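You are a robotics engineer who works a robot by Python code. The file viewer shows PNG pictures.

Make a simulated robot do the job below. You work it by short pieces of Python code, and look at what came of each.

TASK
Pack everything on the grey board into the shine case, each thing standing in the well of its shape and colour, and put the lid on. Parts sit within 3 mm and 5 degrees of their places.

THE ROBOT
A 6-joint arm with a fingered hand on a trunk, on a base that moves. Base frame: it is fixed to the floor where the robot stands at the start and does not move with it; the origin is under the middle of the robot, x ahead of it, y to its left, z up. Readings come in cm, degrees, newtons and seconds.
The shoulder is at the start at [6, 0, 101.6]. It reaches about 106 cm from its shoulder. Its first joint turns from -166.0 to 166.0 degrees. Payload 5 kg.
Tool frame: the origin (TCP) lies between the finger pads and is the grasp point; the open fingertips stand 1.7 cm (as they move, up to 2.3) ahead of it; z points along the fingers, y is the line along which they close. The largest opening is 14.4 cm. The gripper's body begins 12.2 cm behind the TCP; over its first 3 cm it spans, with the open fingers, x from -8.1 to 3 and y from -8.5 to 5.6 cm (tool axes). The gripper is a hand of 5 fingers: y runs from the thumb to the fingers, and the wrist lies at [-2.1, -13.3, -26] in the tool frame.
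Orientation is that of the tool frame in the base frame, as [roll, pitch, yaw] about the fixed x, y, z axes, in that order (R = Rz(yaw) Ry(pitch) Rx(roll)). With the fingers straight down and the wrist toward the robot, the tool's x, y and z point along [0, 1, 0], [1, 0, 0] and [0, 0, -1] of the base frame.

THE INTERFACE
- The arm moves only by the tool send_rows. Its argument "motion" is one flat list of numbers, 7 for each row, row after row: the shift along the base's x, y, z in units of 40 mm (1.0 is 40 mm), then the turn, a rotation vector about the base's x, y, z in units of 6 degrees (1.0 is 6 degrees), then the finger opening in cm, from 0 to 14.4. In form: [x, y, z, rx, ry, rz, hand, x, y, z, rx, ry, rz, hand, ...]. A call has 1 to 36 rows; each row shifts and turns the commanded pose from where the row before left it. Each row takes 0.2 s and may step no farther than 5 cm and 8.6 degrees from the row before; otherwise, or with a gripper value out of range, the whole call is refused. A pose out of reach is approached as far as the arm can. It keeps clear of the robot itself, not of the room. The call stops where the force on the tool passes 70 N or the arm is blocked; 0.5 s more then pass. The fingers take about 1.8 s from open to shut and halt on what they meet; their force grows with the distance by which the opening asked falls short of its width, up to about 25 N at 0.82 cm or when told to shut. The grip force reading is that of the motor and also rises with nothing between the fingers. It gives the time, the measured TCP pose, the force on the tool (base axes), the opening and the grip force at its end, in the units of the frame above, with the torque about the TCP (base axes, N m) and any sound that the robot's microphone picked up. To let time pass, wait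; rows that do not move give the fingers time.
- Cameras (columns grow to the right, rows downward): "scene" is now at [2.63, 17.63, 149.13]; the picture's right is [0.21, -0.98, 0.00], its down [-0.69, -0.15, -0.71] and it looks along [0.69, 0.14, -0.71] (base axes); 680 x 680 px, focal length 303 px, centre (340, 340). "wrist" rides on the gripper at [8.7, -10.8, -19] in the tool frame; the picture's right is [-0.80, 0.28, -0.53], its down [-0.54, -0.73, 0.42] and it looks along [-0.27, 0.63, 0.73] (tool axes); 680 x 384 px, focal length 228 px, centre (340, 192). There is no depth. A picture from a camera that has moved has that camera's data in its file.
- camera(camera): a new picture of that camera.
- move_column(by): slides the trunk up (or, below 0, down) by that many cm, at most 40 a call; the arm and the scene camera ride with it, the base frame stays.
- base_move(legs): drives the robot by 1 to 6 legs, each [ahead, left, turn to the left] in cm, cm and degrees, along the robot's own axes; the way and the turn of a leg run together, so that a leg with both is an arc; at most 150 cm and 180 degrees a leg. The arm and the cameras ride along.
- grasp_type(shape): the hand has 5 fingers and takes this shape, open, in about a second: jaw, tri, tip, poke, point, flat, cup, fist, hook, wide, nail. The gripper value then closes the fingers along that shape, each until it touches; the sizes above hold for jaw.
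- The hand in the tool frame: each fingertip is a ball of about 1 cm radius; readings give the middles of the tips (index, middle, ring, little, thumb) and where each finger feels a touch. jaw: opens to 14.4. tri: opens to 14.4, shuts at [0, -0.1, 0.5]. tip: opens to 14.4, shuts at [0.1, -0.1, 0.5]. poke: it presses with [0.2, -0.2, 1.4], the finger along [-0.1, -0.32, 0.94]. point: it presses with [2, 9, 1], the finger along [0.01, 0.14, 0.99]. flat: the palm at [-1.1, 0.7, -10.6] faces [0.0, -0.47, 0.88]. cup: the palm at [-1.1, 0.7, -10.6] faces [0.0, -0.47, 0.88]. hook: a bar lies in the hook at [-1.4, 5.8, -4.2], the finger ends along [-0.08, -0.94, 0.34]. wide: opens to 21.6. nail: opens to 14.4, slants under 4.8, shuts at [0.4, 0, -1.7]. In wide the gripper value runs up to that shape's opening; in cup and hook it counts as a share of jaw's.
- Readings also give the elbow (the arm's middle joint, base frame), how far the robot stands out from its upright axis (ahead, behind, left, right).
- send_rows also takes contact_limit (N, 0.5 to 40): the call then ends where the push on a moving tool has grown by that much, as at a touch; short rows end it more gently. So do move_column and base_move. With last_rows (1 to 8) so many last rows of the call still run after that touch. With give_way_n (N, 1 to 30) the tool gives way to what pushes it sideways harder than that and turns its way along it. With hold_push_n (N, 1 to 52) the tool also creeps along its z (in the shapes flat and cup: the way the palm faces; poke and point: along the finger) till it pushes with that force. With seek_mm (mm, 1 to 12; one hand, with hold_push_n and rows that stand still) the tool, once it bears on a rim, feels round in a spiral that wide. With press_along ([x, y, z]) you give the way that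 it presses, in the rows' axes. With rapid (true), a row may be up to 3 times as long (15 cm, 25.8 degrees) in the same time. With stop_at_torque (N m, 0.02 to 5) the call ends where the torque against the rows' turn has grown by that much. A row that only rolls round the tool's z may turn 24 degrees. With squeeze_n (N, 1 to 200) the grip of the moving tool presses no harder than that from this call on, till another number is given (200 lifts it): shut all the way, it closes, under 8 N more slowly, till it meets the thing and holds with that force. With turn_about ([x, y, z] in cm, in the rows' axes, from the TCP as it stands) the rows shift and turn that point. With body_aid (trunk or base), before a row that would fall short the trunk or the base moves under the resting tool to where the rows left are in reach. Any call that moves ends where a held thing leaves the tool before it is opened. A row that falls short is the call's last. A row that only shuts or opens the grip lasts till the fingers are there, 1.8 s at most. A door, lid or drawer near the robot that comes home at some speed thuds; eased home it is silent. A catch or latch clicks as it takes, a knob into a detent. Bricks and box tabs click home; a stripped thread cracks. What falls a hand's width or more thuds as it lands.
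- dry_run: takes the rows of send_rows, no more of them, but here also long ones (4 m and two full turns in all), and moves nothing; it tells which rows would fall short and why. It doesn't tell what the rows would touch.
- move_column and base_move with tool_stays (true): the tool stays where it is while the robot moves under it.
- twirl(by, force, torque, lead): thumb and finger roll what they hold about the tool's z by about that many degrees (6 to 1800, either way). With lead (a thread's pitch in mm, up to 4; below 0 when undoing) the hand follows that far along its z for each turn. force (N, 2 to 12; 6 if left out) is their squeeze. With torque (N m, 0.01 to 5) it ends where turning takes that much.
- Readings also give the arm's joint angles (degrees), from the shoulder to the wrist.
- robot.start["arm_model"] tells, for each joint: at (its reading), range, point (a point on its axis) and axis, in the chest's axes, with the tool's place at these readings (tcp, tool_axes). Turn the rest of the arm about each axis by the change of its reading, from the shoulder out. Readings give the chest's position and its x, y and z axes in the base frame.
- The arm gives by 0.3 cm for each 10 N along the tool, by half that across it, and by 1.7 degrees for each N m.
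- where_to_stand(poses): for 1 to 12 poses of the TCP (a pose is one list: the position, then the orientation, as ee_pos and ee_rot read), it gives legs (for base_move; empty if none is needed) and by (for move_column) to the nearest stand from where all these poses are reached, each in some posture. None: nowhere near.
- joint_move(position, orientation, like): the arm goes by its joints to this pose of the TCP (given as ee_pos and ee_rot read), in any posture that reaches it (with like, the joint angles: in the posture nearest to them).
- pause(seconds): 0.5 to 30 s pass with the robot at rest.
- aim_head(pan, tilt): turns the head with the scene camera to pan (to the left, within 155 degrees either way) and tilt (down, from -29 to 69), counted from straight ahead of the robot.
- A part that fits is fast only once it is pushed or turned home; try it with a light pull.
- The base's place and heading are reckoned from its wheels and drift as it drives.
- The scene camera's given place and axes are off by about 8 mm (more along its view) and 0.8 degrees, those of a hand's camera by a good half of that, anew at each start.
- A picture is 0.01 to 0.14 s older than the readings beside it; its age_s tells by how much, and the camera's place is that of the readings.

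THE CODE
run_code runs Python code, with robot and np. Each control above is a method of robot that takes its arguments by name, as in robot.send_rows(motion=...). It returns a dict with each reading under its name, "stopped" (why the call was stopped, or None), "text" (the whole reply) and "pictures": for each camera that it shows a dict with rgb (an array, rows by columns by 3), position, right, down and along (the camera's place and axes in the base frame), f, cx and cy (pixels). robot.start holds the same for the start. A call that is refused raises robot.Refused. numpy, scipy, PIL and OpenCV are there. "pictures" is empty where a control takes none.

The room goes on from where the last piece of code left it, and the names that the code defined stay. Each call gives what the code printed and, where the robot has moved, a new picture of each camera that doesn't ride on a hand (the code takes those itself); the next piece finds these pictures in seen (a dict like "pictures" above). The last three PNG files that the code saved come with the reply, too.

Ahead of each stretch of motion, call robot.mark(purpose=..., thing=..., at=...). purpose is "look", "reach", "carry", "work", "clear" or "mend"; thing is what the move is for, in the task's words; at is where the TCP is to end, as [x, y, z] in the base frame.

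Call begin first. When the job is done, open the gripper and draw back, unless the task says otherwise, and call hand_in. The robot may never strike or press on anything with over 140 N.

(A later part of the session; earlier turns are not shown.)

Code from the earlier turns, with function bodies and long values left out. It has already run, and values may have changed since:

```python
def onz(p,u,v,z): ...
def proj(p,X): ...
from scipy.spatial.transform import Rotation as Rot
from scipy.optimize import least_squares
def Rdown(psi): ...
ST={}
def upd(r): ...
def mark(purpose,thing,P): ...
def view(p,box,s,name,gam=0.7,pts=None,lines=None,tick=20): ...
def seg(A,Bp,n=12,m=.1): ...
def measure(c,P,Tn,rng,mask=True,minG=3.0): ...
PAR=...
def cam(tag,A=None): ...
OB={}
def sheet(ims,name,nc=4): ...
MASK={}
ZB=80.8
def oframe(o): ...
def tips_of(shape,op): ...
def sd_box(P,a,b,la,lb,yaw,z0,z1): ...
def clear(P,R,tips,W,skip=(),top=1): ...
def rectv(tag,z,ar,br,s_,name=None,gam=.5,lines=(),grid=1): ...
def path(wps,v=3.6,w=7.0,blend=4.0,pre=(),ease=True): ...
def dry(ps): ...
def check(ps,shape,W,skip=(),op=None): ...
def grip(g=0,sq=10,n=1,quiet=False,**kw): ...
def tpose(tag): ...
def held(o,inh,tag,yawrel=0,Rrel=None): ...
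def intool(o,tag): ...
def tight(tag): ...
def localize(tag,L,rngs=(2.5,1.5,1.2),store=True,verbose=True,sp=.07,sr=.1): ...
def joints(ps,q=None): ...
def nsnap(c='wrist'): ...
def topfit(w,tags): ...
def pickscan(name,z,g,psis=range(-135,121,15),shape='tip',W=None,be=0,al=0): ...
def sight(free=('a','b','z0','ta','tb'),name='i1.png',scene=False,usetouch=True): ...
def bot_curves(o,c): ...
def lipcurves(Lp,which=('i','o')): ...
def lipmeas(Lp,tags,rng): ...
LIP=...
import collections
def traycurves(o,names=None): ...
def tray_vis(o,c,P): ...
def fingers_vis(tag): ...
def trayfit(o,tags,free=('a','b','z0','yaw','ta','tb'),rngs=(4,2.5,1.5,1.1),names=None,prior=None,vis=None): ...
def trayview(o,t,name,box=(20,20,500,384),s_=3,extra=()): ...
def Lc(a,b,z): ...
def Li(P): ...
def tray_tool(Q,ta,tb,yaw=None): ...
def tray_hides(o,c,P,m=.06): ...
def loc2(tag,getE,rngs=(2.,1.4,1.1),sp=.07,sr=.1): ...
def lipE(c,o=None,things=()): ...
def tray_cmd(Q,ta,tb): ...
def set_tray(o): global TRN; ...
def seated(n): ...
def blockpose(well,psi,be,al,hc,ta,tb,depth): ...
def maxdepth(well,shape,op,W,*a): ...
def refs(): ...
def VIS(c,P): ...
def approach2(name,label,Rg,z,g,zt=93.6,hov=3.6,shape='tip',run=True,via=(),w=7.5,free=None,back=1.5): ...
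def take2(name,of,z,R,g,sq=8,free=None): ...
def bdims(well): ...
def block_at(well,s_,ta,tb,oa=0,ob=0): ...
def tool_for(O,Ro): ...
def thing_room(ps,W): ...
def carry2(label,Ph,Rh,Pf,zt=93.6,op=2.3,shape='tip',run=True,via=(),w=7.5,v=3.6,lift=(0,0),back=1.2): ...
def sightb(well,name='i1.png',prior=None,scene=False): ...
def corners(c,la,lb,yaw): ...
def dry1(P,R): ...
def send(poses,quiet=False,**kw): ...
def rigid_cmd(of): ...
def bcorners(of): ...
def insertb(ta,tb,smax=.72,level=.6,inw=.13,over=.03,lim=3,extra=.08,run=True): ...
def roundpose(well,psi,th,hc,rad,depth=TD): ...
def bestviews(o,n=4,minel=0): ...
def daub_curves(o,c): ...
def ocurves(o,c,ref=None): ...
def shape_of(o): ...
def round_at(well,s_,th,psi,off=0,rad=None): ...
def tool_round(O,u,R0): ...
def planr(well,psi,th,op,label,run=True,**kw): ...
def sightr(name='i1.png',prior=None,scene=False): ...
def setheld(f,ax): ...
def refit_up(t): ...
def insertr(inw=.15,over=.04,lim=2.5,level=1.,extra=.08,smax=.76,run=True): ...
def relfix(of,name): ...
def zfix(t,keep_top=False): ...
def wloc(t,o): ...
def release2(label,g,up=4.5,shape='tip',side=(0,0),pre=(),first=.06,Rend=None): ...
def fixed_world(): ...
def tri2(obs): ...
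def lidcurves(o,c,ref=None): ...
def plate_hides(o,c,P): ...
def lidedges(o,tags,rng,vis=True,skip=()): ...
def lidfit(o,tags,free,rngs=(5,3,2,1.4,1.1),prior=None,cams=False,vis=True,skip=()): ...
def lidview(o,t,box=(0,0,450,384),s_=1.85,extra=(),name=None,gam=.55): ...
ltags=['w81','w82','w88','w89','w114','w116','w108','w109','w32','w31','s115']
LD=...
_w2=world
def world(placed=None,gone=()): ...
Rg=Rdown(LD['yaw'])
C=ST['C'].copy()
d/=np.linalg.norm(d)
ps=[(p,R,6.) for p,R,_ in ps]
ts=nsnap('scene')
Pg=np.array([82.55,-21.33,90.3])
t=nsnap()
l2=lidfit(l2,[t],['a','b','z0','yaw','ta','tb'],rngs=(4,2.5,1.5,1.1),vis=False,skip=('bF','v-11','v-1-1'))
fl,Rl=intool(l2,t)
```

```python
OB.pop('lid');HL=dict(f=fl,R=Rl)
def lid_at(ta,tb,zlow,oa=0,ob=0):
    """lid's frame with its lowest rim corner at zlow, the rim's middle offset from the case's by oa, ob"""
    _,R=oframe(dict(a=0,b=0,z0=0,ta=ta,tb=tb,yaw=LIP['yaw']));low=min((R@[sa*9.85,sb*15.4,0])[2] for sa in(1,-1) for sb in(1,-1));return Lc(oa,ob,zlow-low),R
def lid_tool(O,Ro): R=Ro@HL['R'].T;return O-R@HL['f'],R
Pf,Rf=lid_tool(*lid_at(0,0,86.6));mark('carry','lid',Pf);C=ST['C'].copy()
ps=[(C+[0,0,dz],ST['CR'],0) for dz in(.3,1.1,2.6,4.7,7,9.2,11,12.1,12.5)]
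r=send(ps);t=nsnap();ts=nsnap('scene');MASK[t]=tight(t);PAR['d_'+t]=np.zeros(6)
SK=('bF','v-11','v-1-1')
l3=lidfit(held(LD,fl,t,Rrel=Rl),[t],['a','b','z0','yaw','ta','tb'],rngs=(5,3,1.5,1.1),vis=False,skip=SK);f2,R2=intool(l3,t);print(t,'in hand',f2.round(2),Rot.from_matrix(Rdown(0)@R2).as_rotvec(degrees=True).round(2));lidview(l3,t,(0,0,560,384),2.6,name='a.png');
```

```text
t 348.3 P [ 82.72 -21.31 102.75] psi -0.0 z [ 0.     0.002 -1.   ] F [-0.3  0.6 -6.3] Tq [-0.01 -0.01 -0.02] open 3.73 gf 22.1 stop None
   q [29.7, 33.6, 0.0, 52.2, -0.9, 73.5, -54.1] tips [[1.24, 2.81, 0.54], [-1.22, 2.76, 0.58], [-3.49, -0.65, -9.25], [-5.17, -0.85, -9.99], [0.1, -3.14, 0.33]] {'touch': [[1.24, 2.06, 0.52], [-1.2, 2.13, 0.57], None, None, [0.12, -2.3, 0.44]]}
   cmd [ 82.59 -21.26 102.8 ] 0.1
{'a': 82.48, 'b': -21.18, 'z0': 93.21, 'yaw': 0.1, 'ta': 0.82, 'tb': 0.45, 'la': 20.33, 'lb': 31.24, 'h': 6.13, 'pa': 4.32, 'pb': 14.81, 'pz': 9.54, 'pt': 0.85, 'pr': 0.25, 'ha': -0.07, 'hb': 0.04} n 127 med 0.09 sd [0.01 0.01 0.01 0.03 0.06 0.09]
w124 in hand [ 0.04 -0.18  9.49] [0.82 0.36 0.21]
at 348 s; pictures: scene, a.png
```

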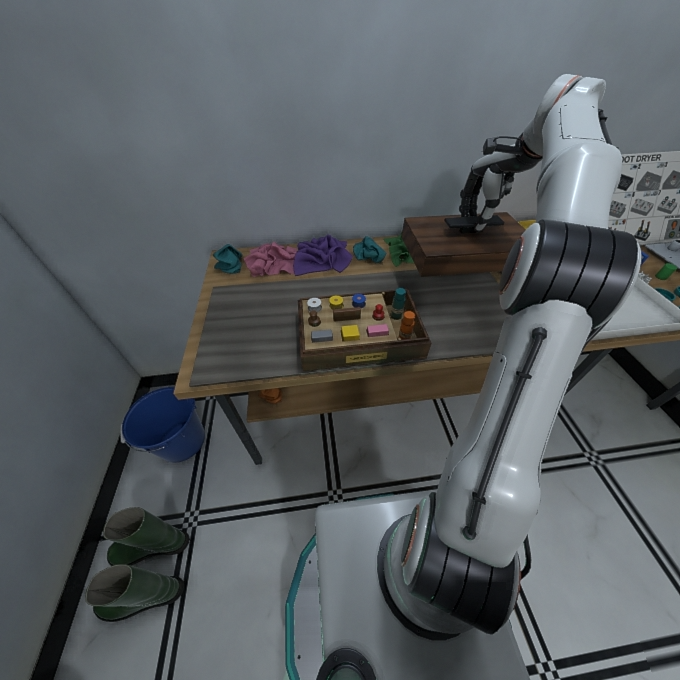

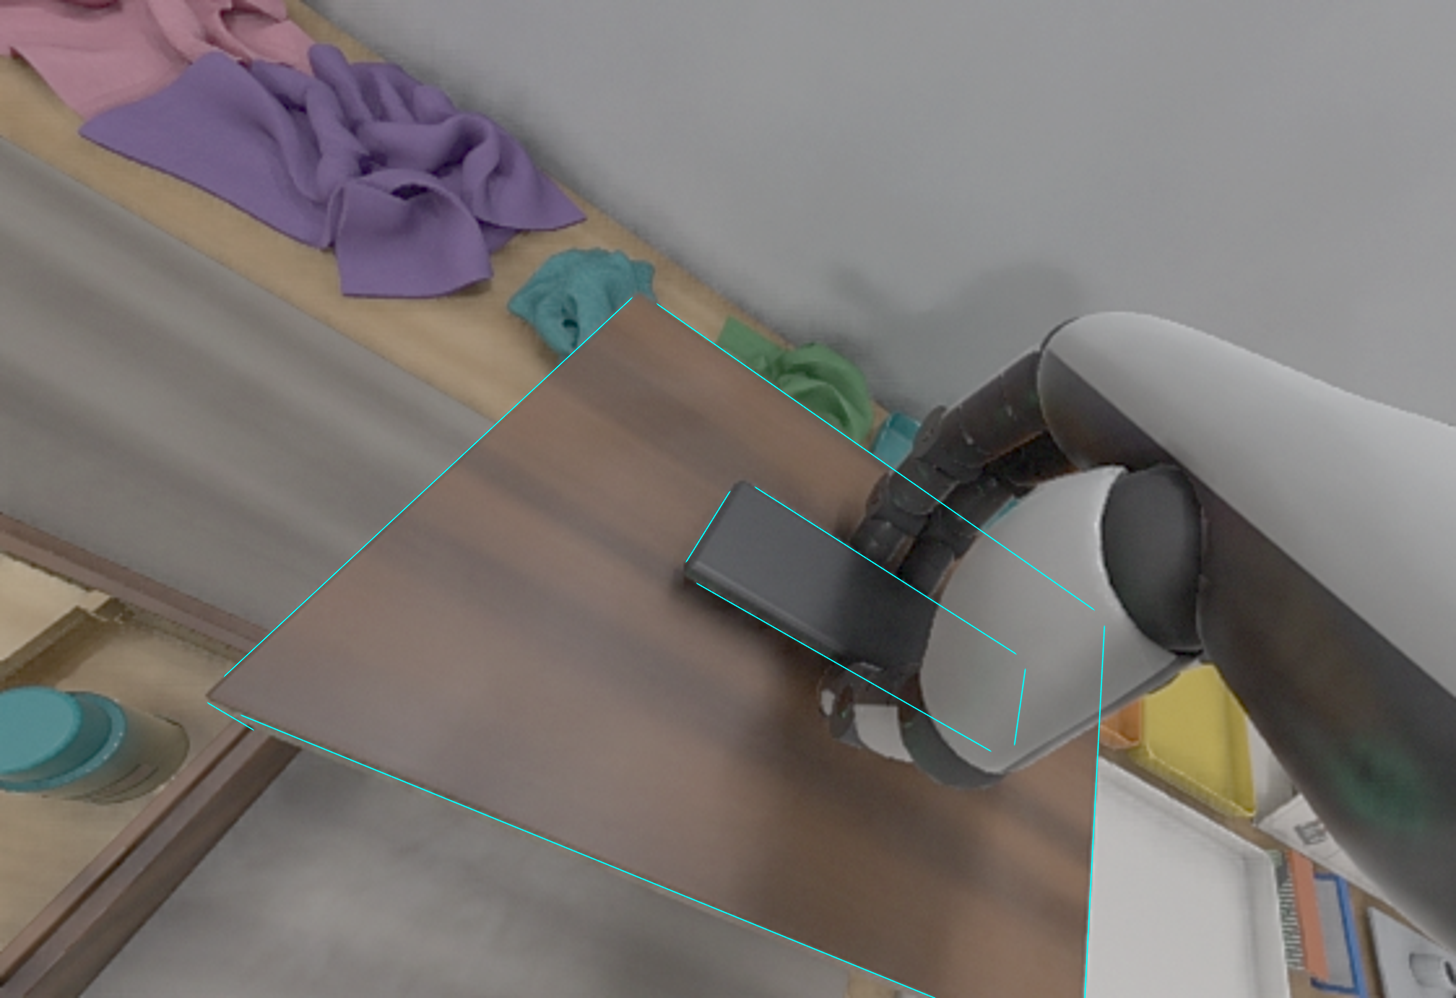

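```python
HL.update(f=f2,R=R2)
Ph,Rh=lid_tool(*lid_at(-1.2,1.6,88.3,.22,.22));C=ST['C'].copy();d=(Ph-C)[:2];d/=np.linalg.norm(d)
ps=path([(np.r_[C[:2]+3*d,103.2],None,0),(np.r_[Ph[:2],103.6],Rh,0),(Ph,Rh,0)],v=2.6,blend=1.8);ps=[(p,R,0) for p,R,_ in ps]
for p,R,g in ps:
    O=p+R@HL['f'];Ro=R@HL['R'];print(p.round(1),'rim off',Li(O)[:2].round(2),'low %.2f'%min((O+Ro@[sa*10.15,sb*15.7,0])[2] for sa in(1,-1) for sb in(1,-1)))
print(dry(ps+[(Pf,Rf,0)]),joints(ps)[-1])
```

```text
[ 82. -20. 103.] rim off [ 15.96 -31.52] low 93.19
[ 80.9 -17.8 103.2] rim off [ 14.88 -29.3 ] low 93.42
[ 79.8 -15.6 103.2] rim off [ 13.78 -27.09] low 93.48
[ 78.7 -13.4 103.3] rim off [ 12.68 -24.88] low 93.54
[ 77.6 -11.1 103.3] rim off [ 11.58 -22.67] low 93.59
[ 76.5  -8.9 103.3] rim off [ 10.48 -20.46] low 93.65
[ 75.4  -6.7 103.4] rim off [  9.39 -18.24] low 93.70
[ 74.3  -4.5 103.4] rim off [  8.29 -16.03] low 93.71
[ 73.2  -2.2 103.4] rim off [  7.19 -13.82] low 93.68
[ 72.1  -0.  103.4] rim off [  6.09 -11.61] low 93.66
[ 71.    2.2 103.5] rim off [ 4.99 -9.4 ] low 93.63
[ 69.9   4.5 103.5] rim off [ 3.9  -7.18] low 93.60
[ 68.8   6.7 103.5] rim off [ 2.8  -4.97] low 93.57
[ 67.7   8.9 103.6] rim off [ 1.7  -2.76] low 93.55
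[ 66.6  11.  103.5] rim off [ 0.65 -0.66] low 93.40
[ 66.2  11.9 102. ] rim off [0.22 0.22] low 91.88
[66.2 11.9 99.5] rim off [0.22 0.22] low 89.40
[66.2 11.9 98.4] rim off [0.22 0.22] low 88.29
['every row is in reach'] [ -4.  -9. 112. -19.  48.  -6.   0.]
at 348 s; pictures: scene
```

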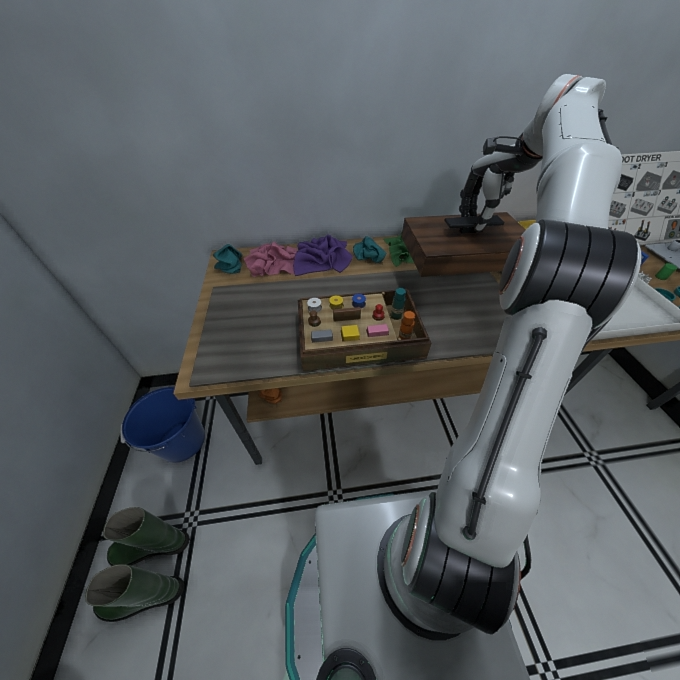

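```python
top=np.r_[Ph[:2],103.5];ps=ps[:13]+[(top-np.r_[d*3.4,0],Rh,0),(top-np.r_[d*1.6,.05],Rh,0),(top-np.r_[d*.5,.4],Rh,0),(top-[0,0,1.2],Rh,0),(top-[0,0,2.4],Rh,0),(top-[0,0,3.6],Rh,0),(top-[0,0,4.55],Rh,0),(Ph,Rh,0)]
r=send(ps);t=nsnap();ts=nsnap('scene');MASK[t]=tight(t);PAR['d_'+t]=np.zeros(6)
l3=lidfit(held(LD,HL['f'],t,Rrel=HL['R']),[t],['a','b','z0','yaw','ta','tb'],rngs=(5,3,1.5,1.1),vis=False,skip=SK);f2,R2=intool(l3,t);print(t,ts,'in hand',f2.round(2),Rot.from_matrix(Rdown(0)@R2).as_rotvec(degrees=True).round(2),'tool-cmd',(tpose(t)[0]-ST['C']).round(2))
print(Li(oframe(l3)[0]).round(2));view(cam(t),(0,0,560,384),2.8,'a.png',gam=.55,tick=0);view(cam(ts),(280,250,450,385),9,'b.png',gam=.55,tick=10);
```

```text
t 353.4 P [66.18 11.89 98.37] psi -0.0 z [-0.023 -0.038 -0.999] F [-0.3  0.8 -5.3] Tq [-0.01  0.    0.04] open 3.73 gf 22.3 stop None
   q [-3.8, -8.6, 0.0, 111.6, -18.7, 48.3, -6.0] tips [[1.24, 2.81, 0.54], [-1.22, 2.76, 0.58], [-3.49, -0.65, -9.25], [-5.17, -0.85, -9.99], [0.1, -3.14, 0.33]] {'touch': [[1.28, 2.11, 0.6], [-1.26, 2.09, 0.57], None, None, [0.13, -2.18, 0.32]]}
   cmd [66.21 11.91 98.37] 0.2
{'a': 65.48, 'b': 11.62, 'z0': 88.97, 'yaw': 0.15, 'ta': 0.45, 'tb': 2.43, 'la': 20.33, 'lb': 31.24, 'h': 6.13, 'pa': 4.32, 'pb': 14.81, 'pz': 9.54, 'pt': 0.85, 'pr': 0.25, 'ha': -0.07, 'hb': 0.04} n 123 med 0.23 sd [0.01 0.01 0.01 0.05 0.08 0.11]
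w126 s127 in hand [ 0.06 -0.45  9.31] [2.63 1.13 0.26] tool-cmd [-0.07  0.   -0.11]
[-0.13  0.23 88.97]
at 353 s; pictures: scene, a.png, b.png
```

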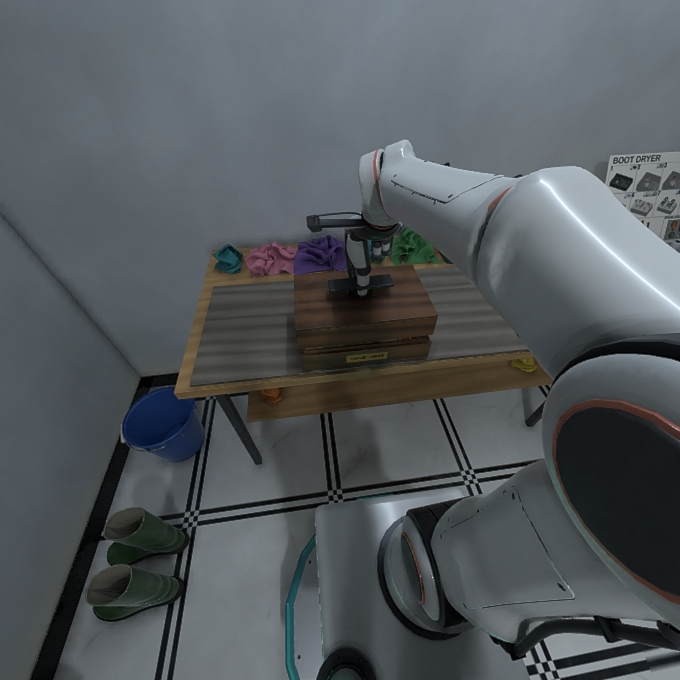

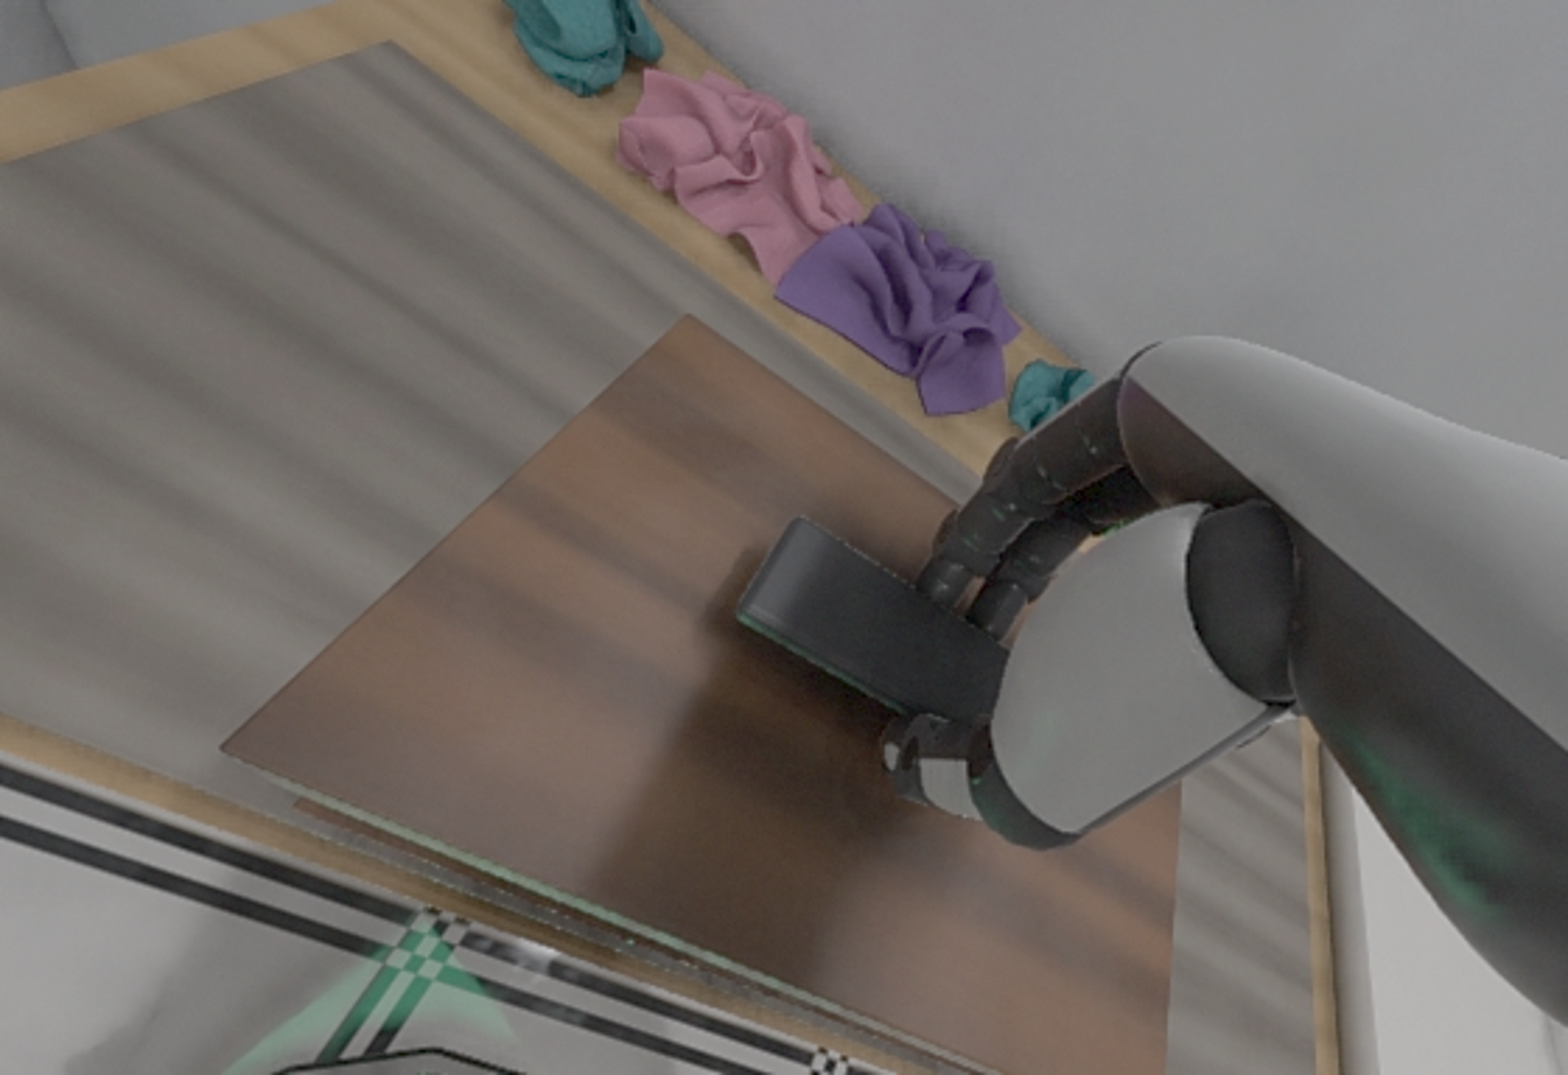

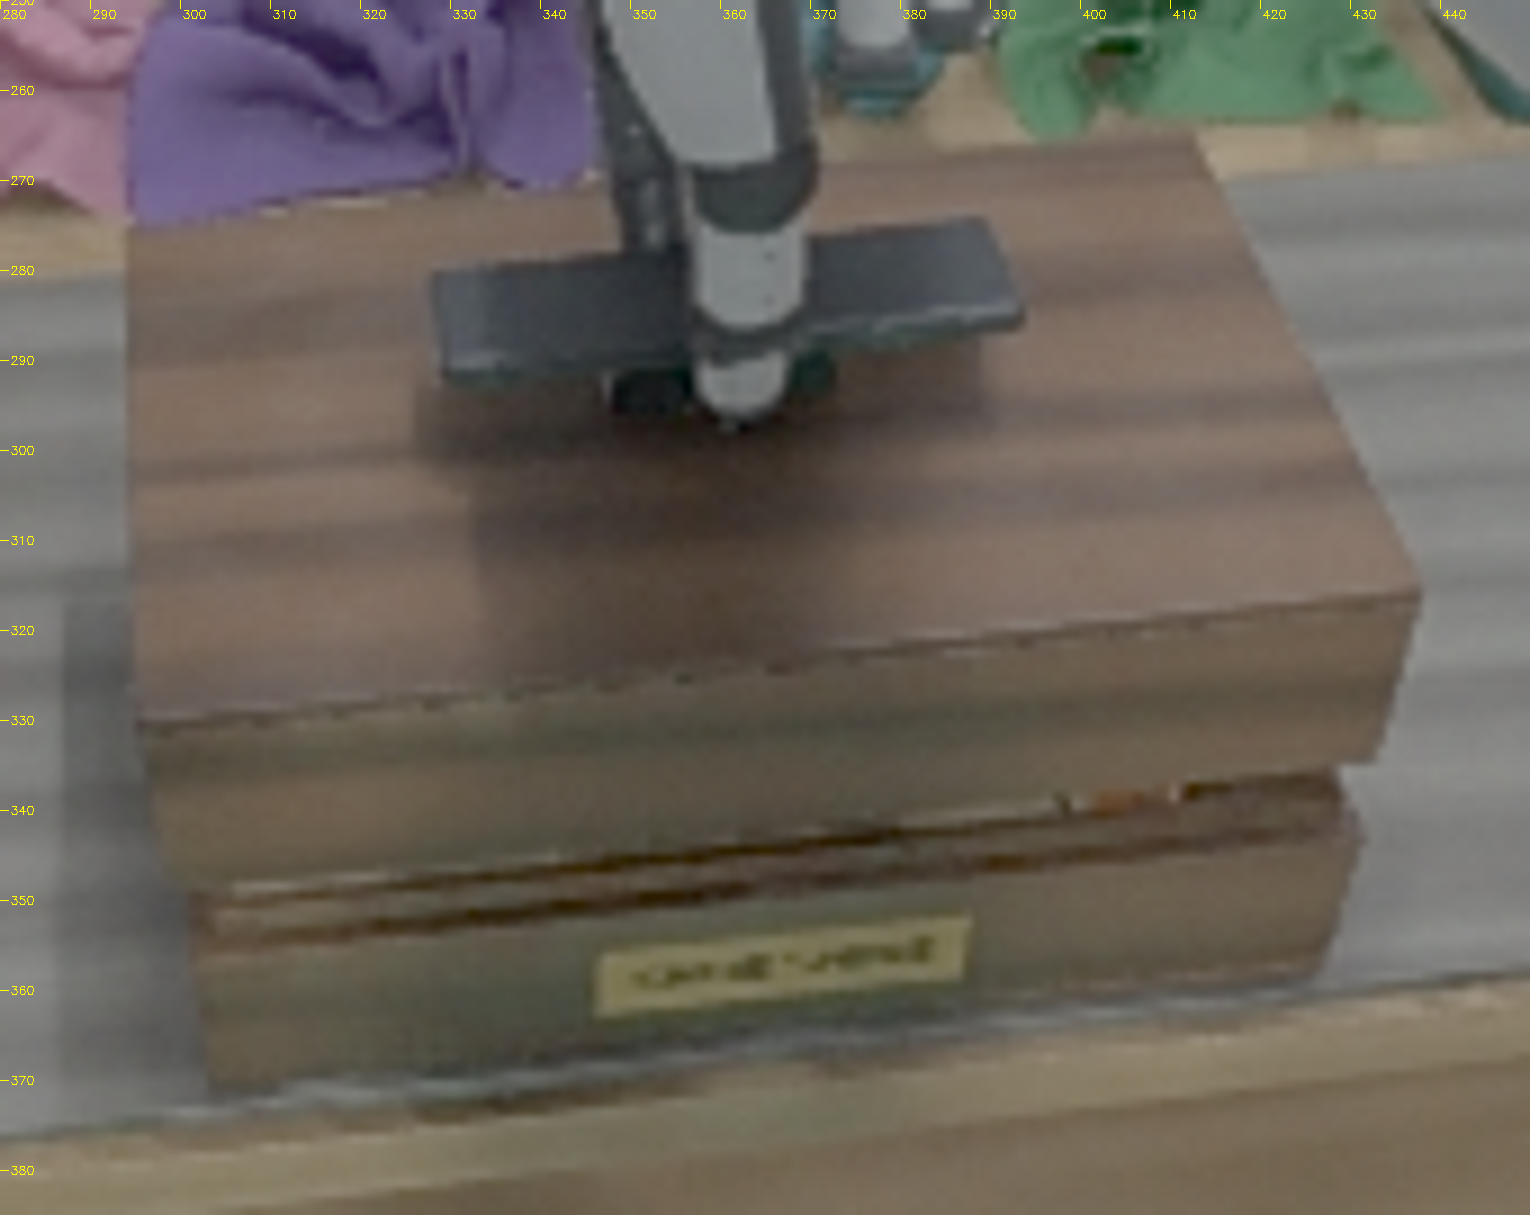

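```python
BD=dict(a0=53.5,a1=90.7,b0=-37.,b1=55.5,yaw=.45,z=80.8)
c=cam('s122');print([onz(c,*uv,80.8).round(1) for uv in((189.5,386),(213,287),(545,348))])
def boardcurves(o):
    Rz=Rot.from_euler('z',o['yaw'],degrees=True).as_matrix();X=lambda a,b:Rz@[a-65.6,b-11.4,0]+[65.6,11.4,o['z']]
    return {'F':seg(X(o['a0'],o['b0']),X(o['a0'],o['b1']),90,.01),'B':seg(X(o['a1'],o['b0']),X(o['a1'],o['b1']),90,.01),'L':seg(X(o['a0'],o['b1']),X(o['a1'],o['b1']),36,.03),'R':seg(X(o['a0'],o['b0']),X(o['a1'],o['b0']),36,.03)}
q=[onz(c,*uv,80.8) for uv in((189.5,386),(213,287),(545,348))];BD.update(a0=q[0][0]+.3,b1=q[0][1],a1=q[1][0]+.3,b0=q[2][1])
btags=['w76','w78','w79','w80','w74','w105','w106','w107','w100','w101','w102','w114','w116','w119','w87','w97']
def lidbox_hides(c,P):
    D=c['position']-P;D/=np.linalg.norm(D,axis=1)[:,None];Q=P[:,None]+np.arange(.3,25,.3)[None,:,None]*D[:,None];return (sd_box(Q,LD['a'],LD['b'],21,32,0,80,87.3)<0).any(1)
for rng in(5,3,1.5,1.1):
    E=[]
    for t_ in btags:
        c=cam(t_)
        for n,(P,Tn) in boardcurves(BD).items():
            ok,q,nr,G=measure(c,P,Tn,rng,tight(t_));ok&=VIS(c,P+[0,0,.2])&~lidbox_hides(c,P)
            if ok.sum()>4: E.append((c,n,ok,q[ok],nr[ok]))
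    ks=['a0','a1','b0','b1','yaw']
    s=least_squares(lambda x:np.concatenate([((proj(c,boardcurves(dict(BD,**dict(zip(ks,x))))[n][0][ok])-q)*nr).sum(1)/.4 for c,n,ok,q,nr in E]),[BD[k] for k in ks],loss='cauchy');BD.update(zip(ks,map(float,s.x)))
print({k:round(v,2) for k,v in BD.items()},np.median(np.abs(s.fun))*.4,collections.Counter(e[1] for e in E))
def boardE(c,o):
    out=[];O,R=oframe(o)
    for n,(P,Tn) in boardcurves(BD).items():
        D=c['position']-P;D/=np.linalg.norm(D,axis=1)[:,None];Q=(P[:,None]+np.arange(.3,30,.25)[None,:,None]*D[:,None]-O)@R
        v=~((np.abs(Q[...,0])<10.5)&(np.abs(Q[...,1])<16)&(Q[...,2]>-.2)&(Q[...,2]<6.5)).any(1)
        out.append((P,Tn,v&VIS(c,P+[0,0,.2])))
    return out
loc2(t,lambda c:boardE(c,l3),rngs=(3,2,1.3,1.1),sp=.1,sr=.1);print('tool-cmd',(tpose(t)[0]-ST['C']).round(2))
for k in('s115','s122','s125'): localize(k,['tblue'] if k=='s115' else [],verbose=False) if False else None
c=cam(t);lidview(held(LD,f2,t,Rrel=R2),t,(0,0,560,384),2.8,extra=[(proj(c,v[0][(v[0]-c['position'])@c['along']>3]),(255,255,0)) for v in boardcurves(BD).values()],name='a.png');
```

```text
[array([54.4, 54. , 80.8]), array([92.2, 54.4, 80.8]), array([ 54.9, -35.8,  80.8])]
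{'a0': 54.79, 'a1': 92.62, 'b0': -36.51, 'b1': 54.26, 'yaw': 0.18, 'z': 80.8} 0.342020316524001 Counter({'F': 15, 'B': 14, 'R': 9, 'L': 6})
w126 d [ 0.01 -0.01  0.11  0.05 -0.04 -0.11] n 132 med 0.17 [(39, 0.13), (48, -0.03), (19, 0.01), (26, -0.02)]
tool-cmd [-0.06 -0.01 -0.  ]
at 353 s; pictures: a.png
```

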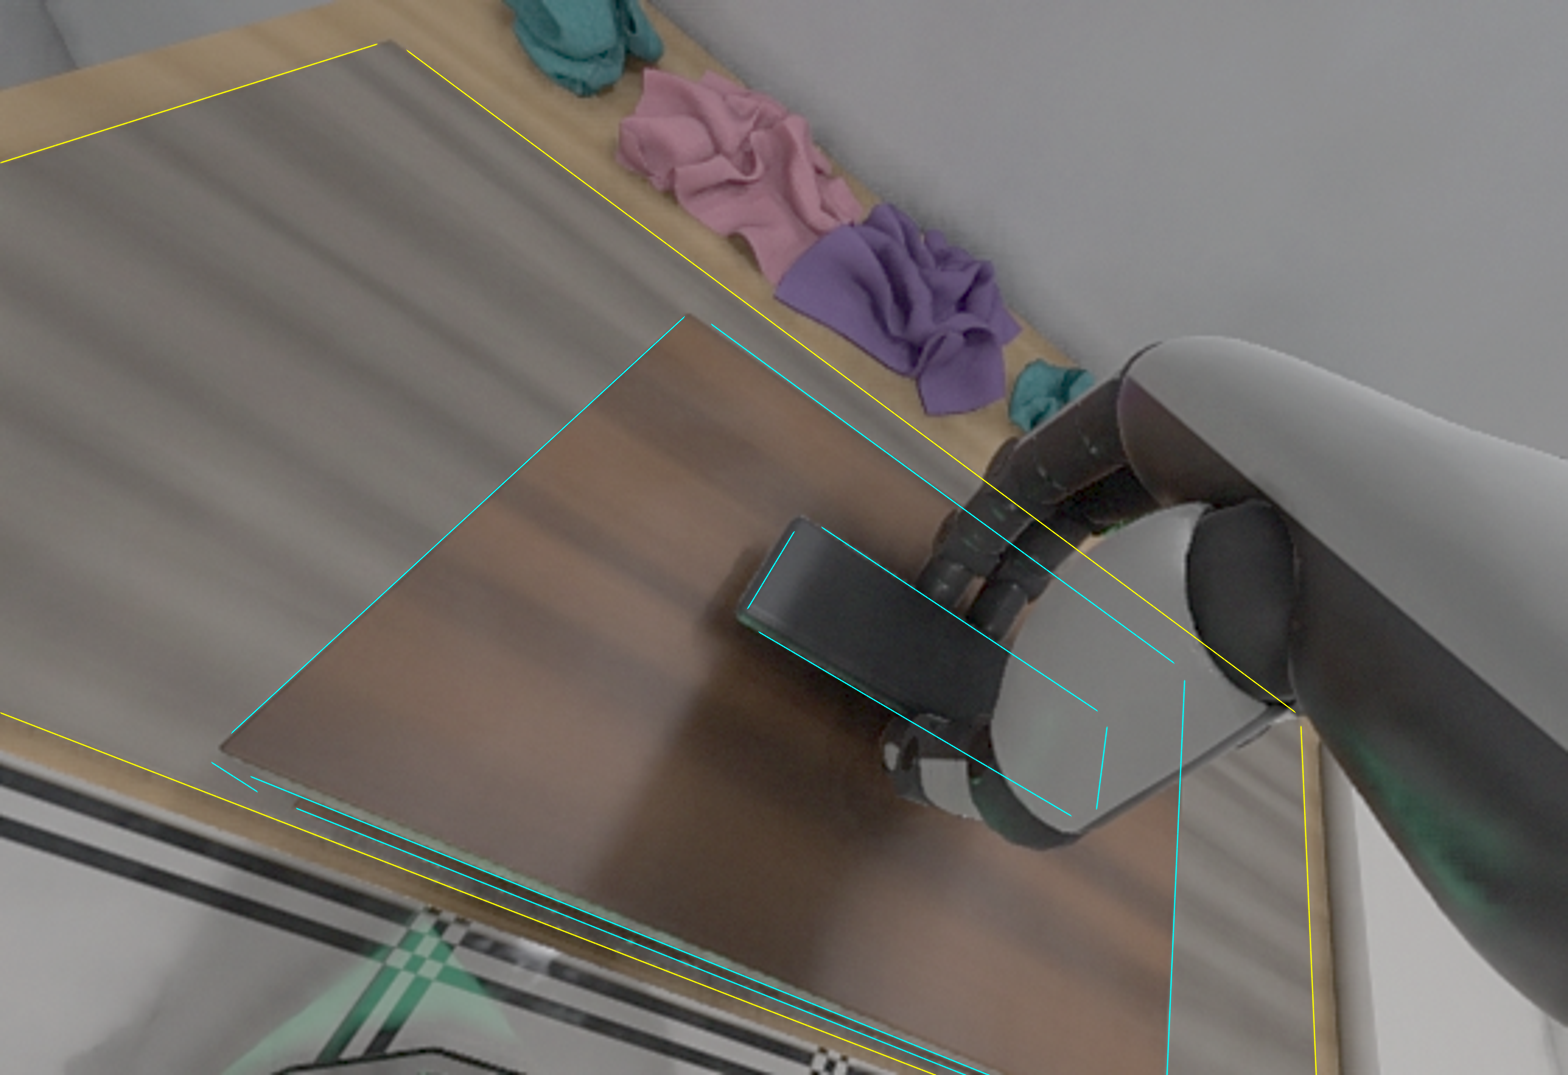

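```python
o0=held(LD,HL['f'],t,Rrel=HL['R'])
l3=lidfit(o0,[t],['a','b','z0','yaw','ta','tb'],rngs=(2.5,1.5,1.1),vis=False,skip=SK+('tF',));f2,R2=intool(l3,t);print('in hand',f2.round(2),Rot.from_matrix(Rdown(0)@R2).as_rotvec(degrees=True).round(2))
l3=lidfit(l3,[t],['a','b','z0','yaw','ta','tb'],rngs=(1.2,1.),vis=False,skip=SK);f2,R2=intool(l3,t);print('in hand',f2.round(2),Rot.from_matrix(Rdown(0)@R2).as_rotvec(degrees=True).round(2),Li(oframe(l3)[0]).round(2))
# the case's outside in the scene camera
CO=dict(a=LIP['ca'],b=LIP['cb'],z0=ZB,yaw=LIP['yaw'],ta=0.,tb=0.,la=20.3,lb=31.35,h=5.8)
def casecurves(o):
    O,R=oframe(o);ha,hb,h=o['la']/2,o['lb']/2,o['h'];L={'vL':seg([-ha,hb,.3],[-ha,hb,h],10,.08),'vR':seg([-ha,-hb,.3],[-ha,-hb,h],10,.08),'bF':seg([-ha,-hb,0],[-ha,hb,0],30,.04),'tF':seg([-ha,-hb,h],[-ha,hb,h],30,.04)}
    return {k:(P@R.T+O,Tn@R.T) for k,(P,Tn) in L.items()}
for k in('s115','s122','s125',ts):
    PAR['d_'+k]=np.zeros(6);loc2(k,lambda c:[(P,Tn,(Li(P)[:,1]>-25)&(v if k==ts else VIS(c,P+[0,0,.2])&~lidbox_hides(c,P))) for P,Tn,v in boardE(c,l3)],rngs=(1.8,1.3,1.1),sp=.1,sr=.02)
l4=lidfit(l3,[ts],['a','b','yaw','ta','tb','z0'],rngs=(1.5,1.2,1.),vis=False,prior=dict(z0=.04),skip=('bL','v11'));print(Li(oframe(l4)[0]).round(2))
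c=cam(ts);sheet([lidview(l3,ts,(285,258,445,380),5,extra=[(proj(c,v[0]),(255,255,0)) for v in casecurves(CO).values()]),lidview(l4,ts,(285,258,445,380),5)],'b.png',2)
lidview(l3,t,(50,80,450,384),4,name='a.png');
```

```text
{'a': 65.78, 'b': 11.65, 'z0': 88.86, 'yaw': -0.04, 'ta': -1.1, 'tb': 1.54, 'la': 20.33, 'lb': 31.24, 'h': 6.13, 'pa': 4.32, 'pb': 14.81, 'pz': 9.54, 'pt': 0.85, 'pr': 0.25, 'ha': -0.07, 'hb': 0.04} n 96 med 0.10 sd [0.02 0.01 0.02 0.06 0.11 0.1 ]
in hand [ 0.1  -0.15  9.52] [1.02 0.28 0.15]
{'a': 65.77, 'b': 11.65, 'z0': 88.87, 'yaw': -0.05, 'ta': -1.07, 'tb': 1.55, 'la': 20.33, 'lb': 31.24, 'h': 6.13, 'pa': 4.32, 'pb': 14.81, 'pz': 9.54, 'pt': 0.85, 'pr': 0.25, 'ha': -0.07, 'hb': 0.04} n 126 med 0.10 sd [0.01 0.01 0.01 0.03 0.08 0.09]
in hand [ 0.1  -0.16  9.51] [1.05 0.29 0.15] [ 0.17  0.26 88.87]
s115 d [ 0.05 -0.02  0.03  0.   -0.   -0.01] n 160 med 0.22 [(65, 0.01), (59, -0.01), (36, -0.02)]
s122 d [ 0.03 -0.02  0.05  0.01 -0.   -0.01] n 158 med 0.25 [(63, 0.1), (59, -0.04), (36, -0.04)]
s125 d [ 0.04 -0.03  0.04  0.   -0.   -0.01] n 156 med 0.23 [(61, 0.02), (59, -0.05), (36, -0.01)]
s127 d [ 0.03 -0.03  0.04  0.   -0.   -0.01] n 126 med 0.20 [(65, 0.1), (25, -0.05), (36, -0.02)]
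{'a': 65.71, 'b': 11.61, 'z0': 88.95, 'yaw': 0.13, 'ta': -0.93, 'tb': 1.47, 'la': 20.33, 'lb': 31.24, 'h': 6.13, 'pa': 4.32, 'pb': 14.81, 'pz': 9.54, 'pt': 0.85, 'pr': 0.25, 'ha': -0.07, 'hb': 0.04} n 235 med 0.16 sd [0.04 0.02 0.11 0.11 0.1  0.03]
[ 0.1   0.21 88.95]
at 353 s; pictures: b.png, a.png
```

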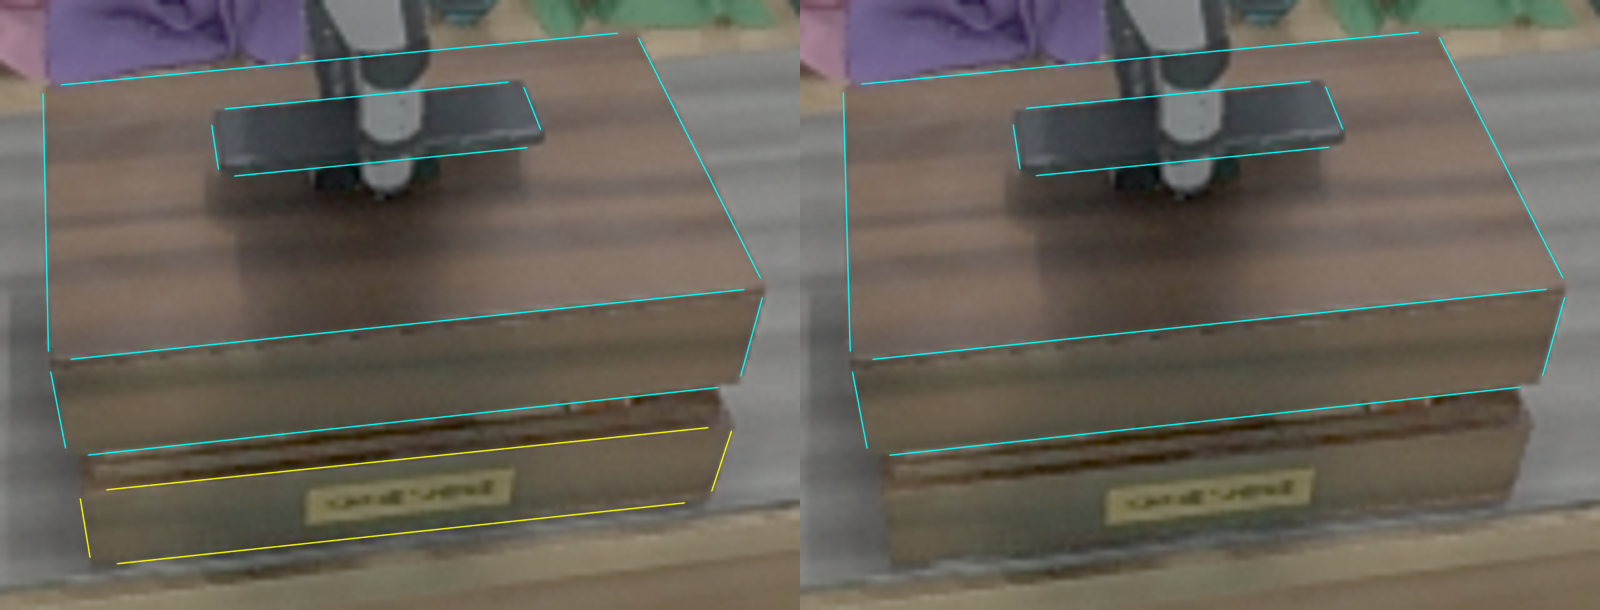

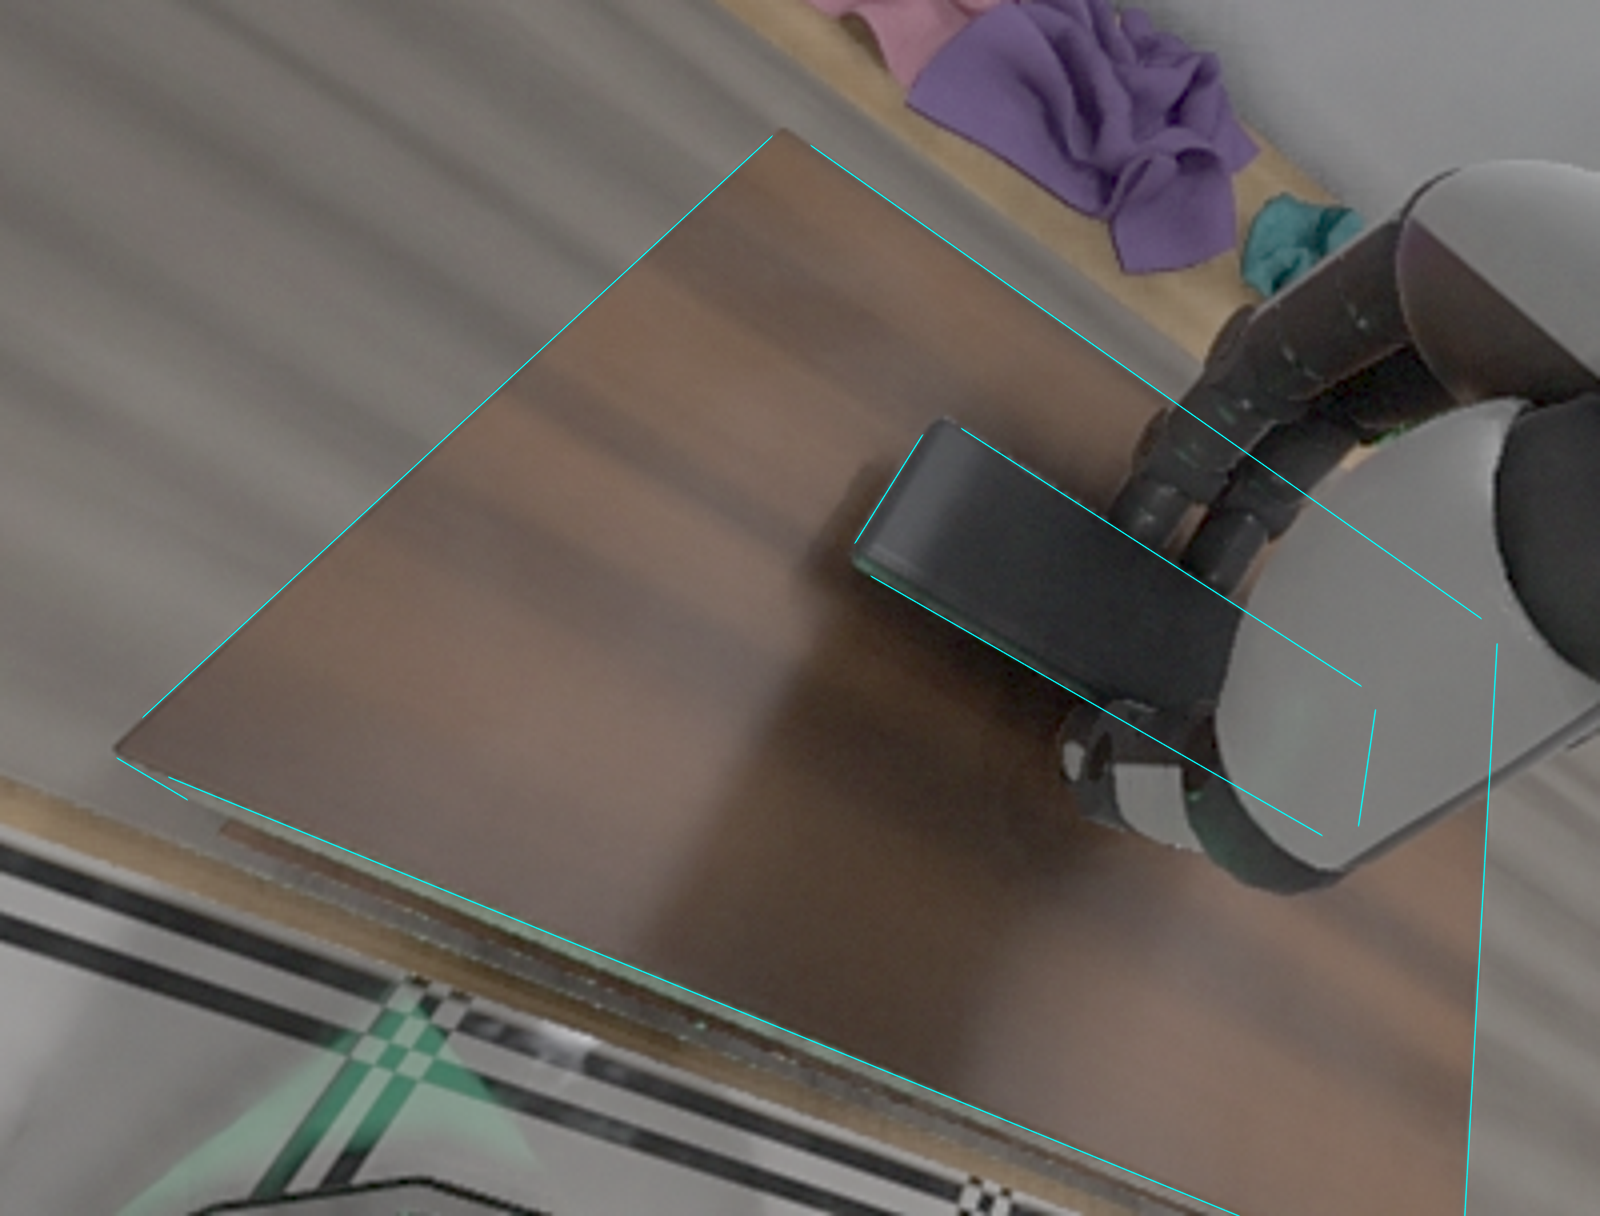

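```python
def edge_line(tag,P,Tn,rng=1.6):
    c=cam(tag);ok,q,nr,G=measure(c,P,Tn,rng,MASK.get(tag,True),minG=2.5);X=np.array([onz(c,u,v,z) for (u,v),z in zip(q[ok],P[ok][:,2])]);L=np.array([Li(x) for x in X])
    s=least_squares(lambda x:(L[:,0]-x[0]-x[1]*L[:,1])/.03,[np.median(L[:,0]),0],loss='cauchy');return 'n %d a %.2f yaw to the case %.2f med %.3f'%(ok.sum(),s.x[0],-np.degrees(s.x[1]),np.median(np.abs(s.fun))*.03)
for k in('w126','w69','w76','w78','w107','w105'):
    print(k,'shoulder',edge_line(k,*seg(Lc(-10.15,-14,86.6),Lc(-10.15,15,86.6),80,.01)),'| foot',edge_line(k,*seg(Lc(-10.15,-14,80.8),Lc(-10.15,15,80.8),80,.01)))
O,R=oframe(l3)
for z in(0,6.13): print('lid',z,edge_line('w126',*seg(O+R@[-10.16,-14,z],O+R@[-10.16,15,z],80,.01),1.3))
ims=[rectv('w126',86.6,(53.5,58),(-6,29),46,None,gam=.5,grid=0),rectv('w126',86.6,(53.5,58),(-6,29),46,None,gam=.5,grid=0,lines=[np.array([Lc(-10.15,-15.7,0),Lc(-10.15,15.7,0)]),np.array([Lc(-9.5,-15,0),Lc(-9.5,15,0)])]),rectv('w69',86.6,(53.5,58),(-6,29),46,None,gam=.5,grid=0,lines=[np.array([Lc(-10.15,-15.7,0),Lc(-10.15,15.7,0)])])]
sheet(ims,'a.png',1)
```

```text
w126 shoulder n 72 a -10.13 yaw to the case 0.38 med 0.050 | foot n 71 a -10.14 yaw to the case 0.51 med 0.051
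w69 shoulder n 57 a -10.21 yaw to the case -0.09 med 0.008 | foot n 66 a -10.20 yaw to the case 0.02 med 0.009
w76 shoulder n 80 a -10.21 yaw to the case -0.13 med 0.013 | foot n 73 a -10.17 yaw to the case 0.02 med 0.017
w78 shoulder n 79 a -10.20 yaw to the case -0.17 med 0.019 | foot n 77 a -10.18 yaw to the case 0.05 med 0.021
w107 shoulder n 79 a -10.19 yaw to the case -0.20 med 0.015 | foot n 64 a -10.15 yaw to the case -0.05 med 0.016
w105 shoulder n 75 a -10.18 yaw to the case 0.00 med 0.019 | foot n 72 a -10.17 yaw to the case 0.05 med 0.036
lid 0 n 72 a -9.99 yaw to the case -0.55 med 0.005
lid 6.13 n 62 a -9.83 yaw to the case -0.51 med 0.009
at 353 s; pictures: a.png
```

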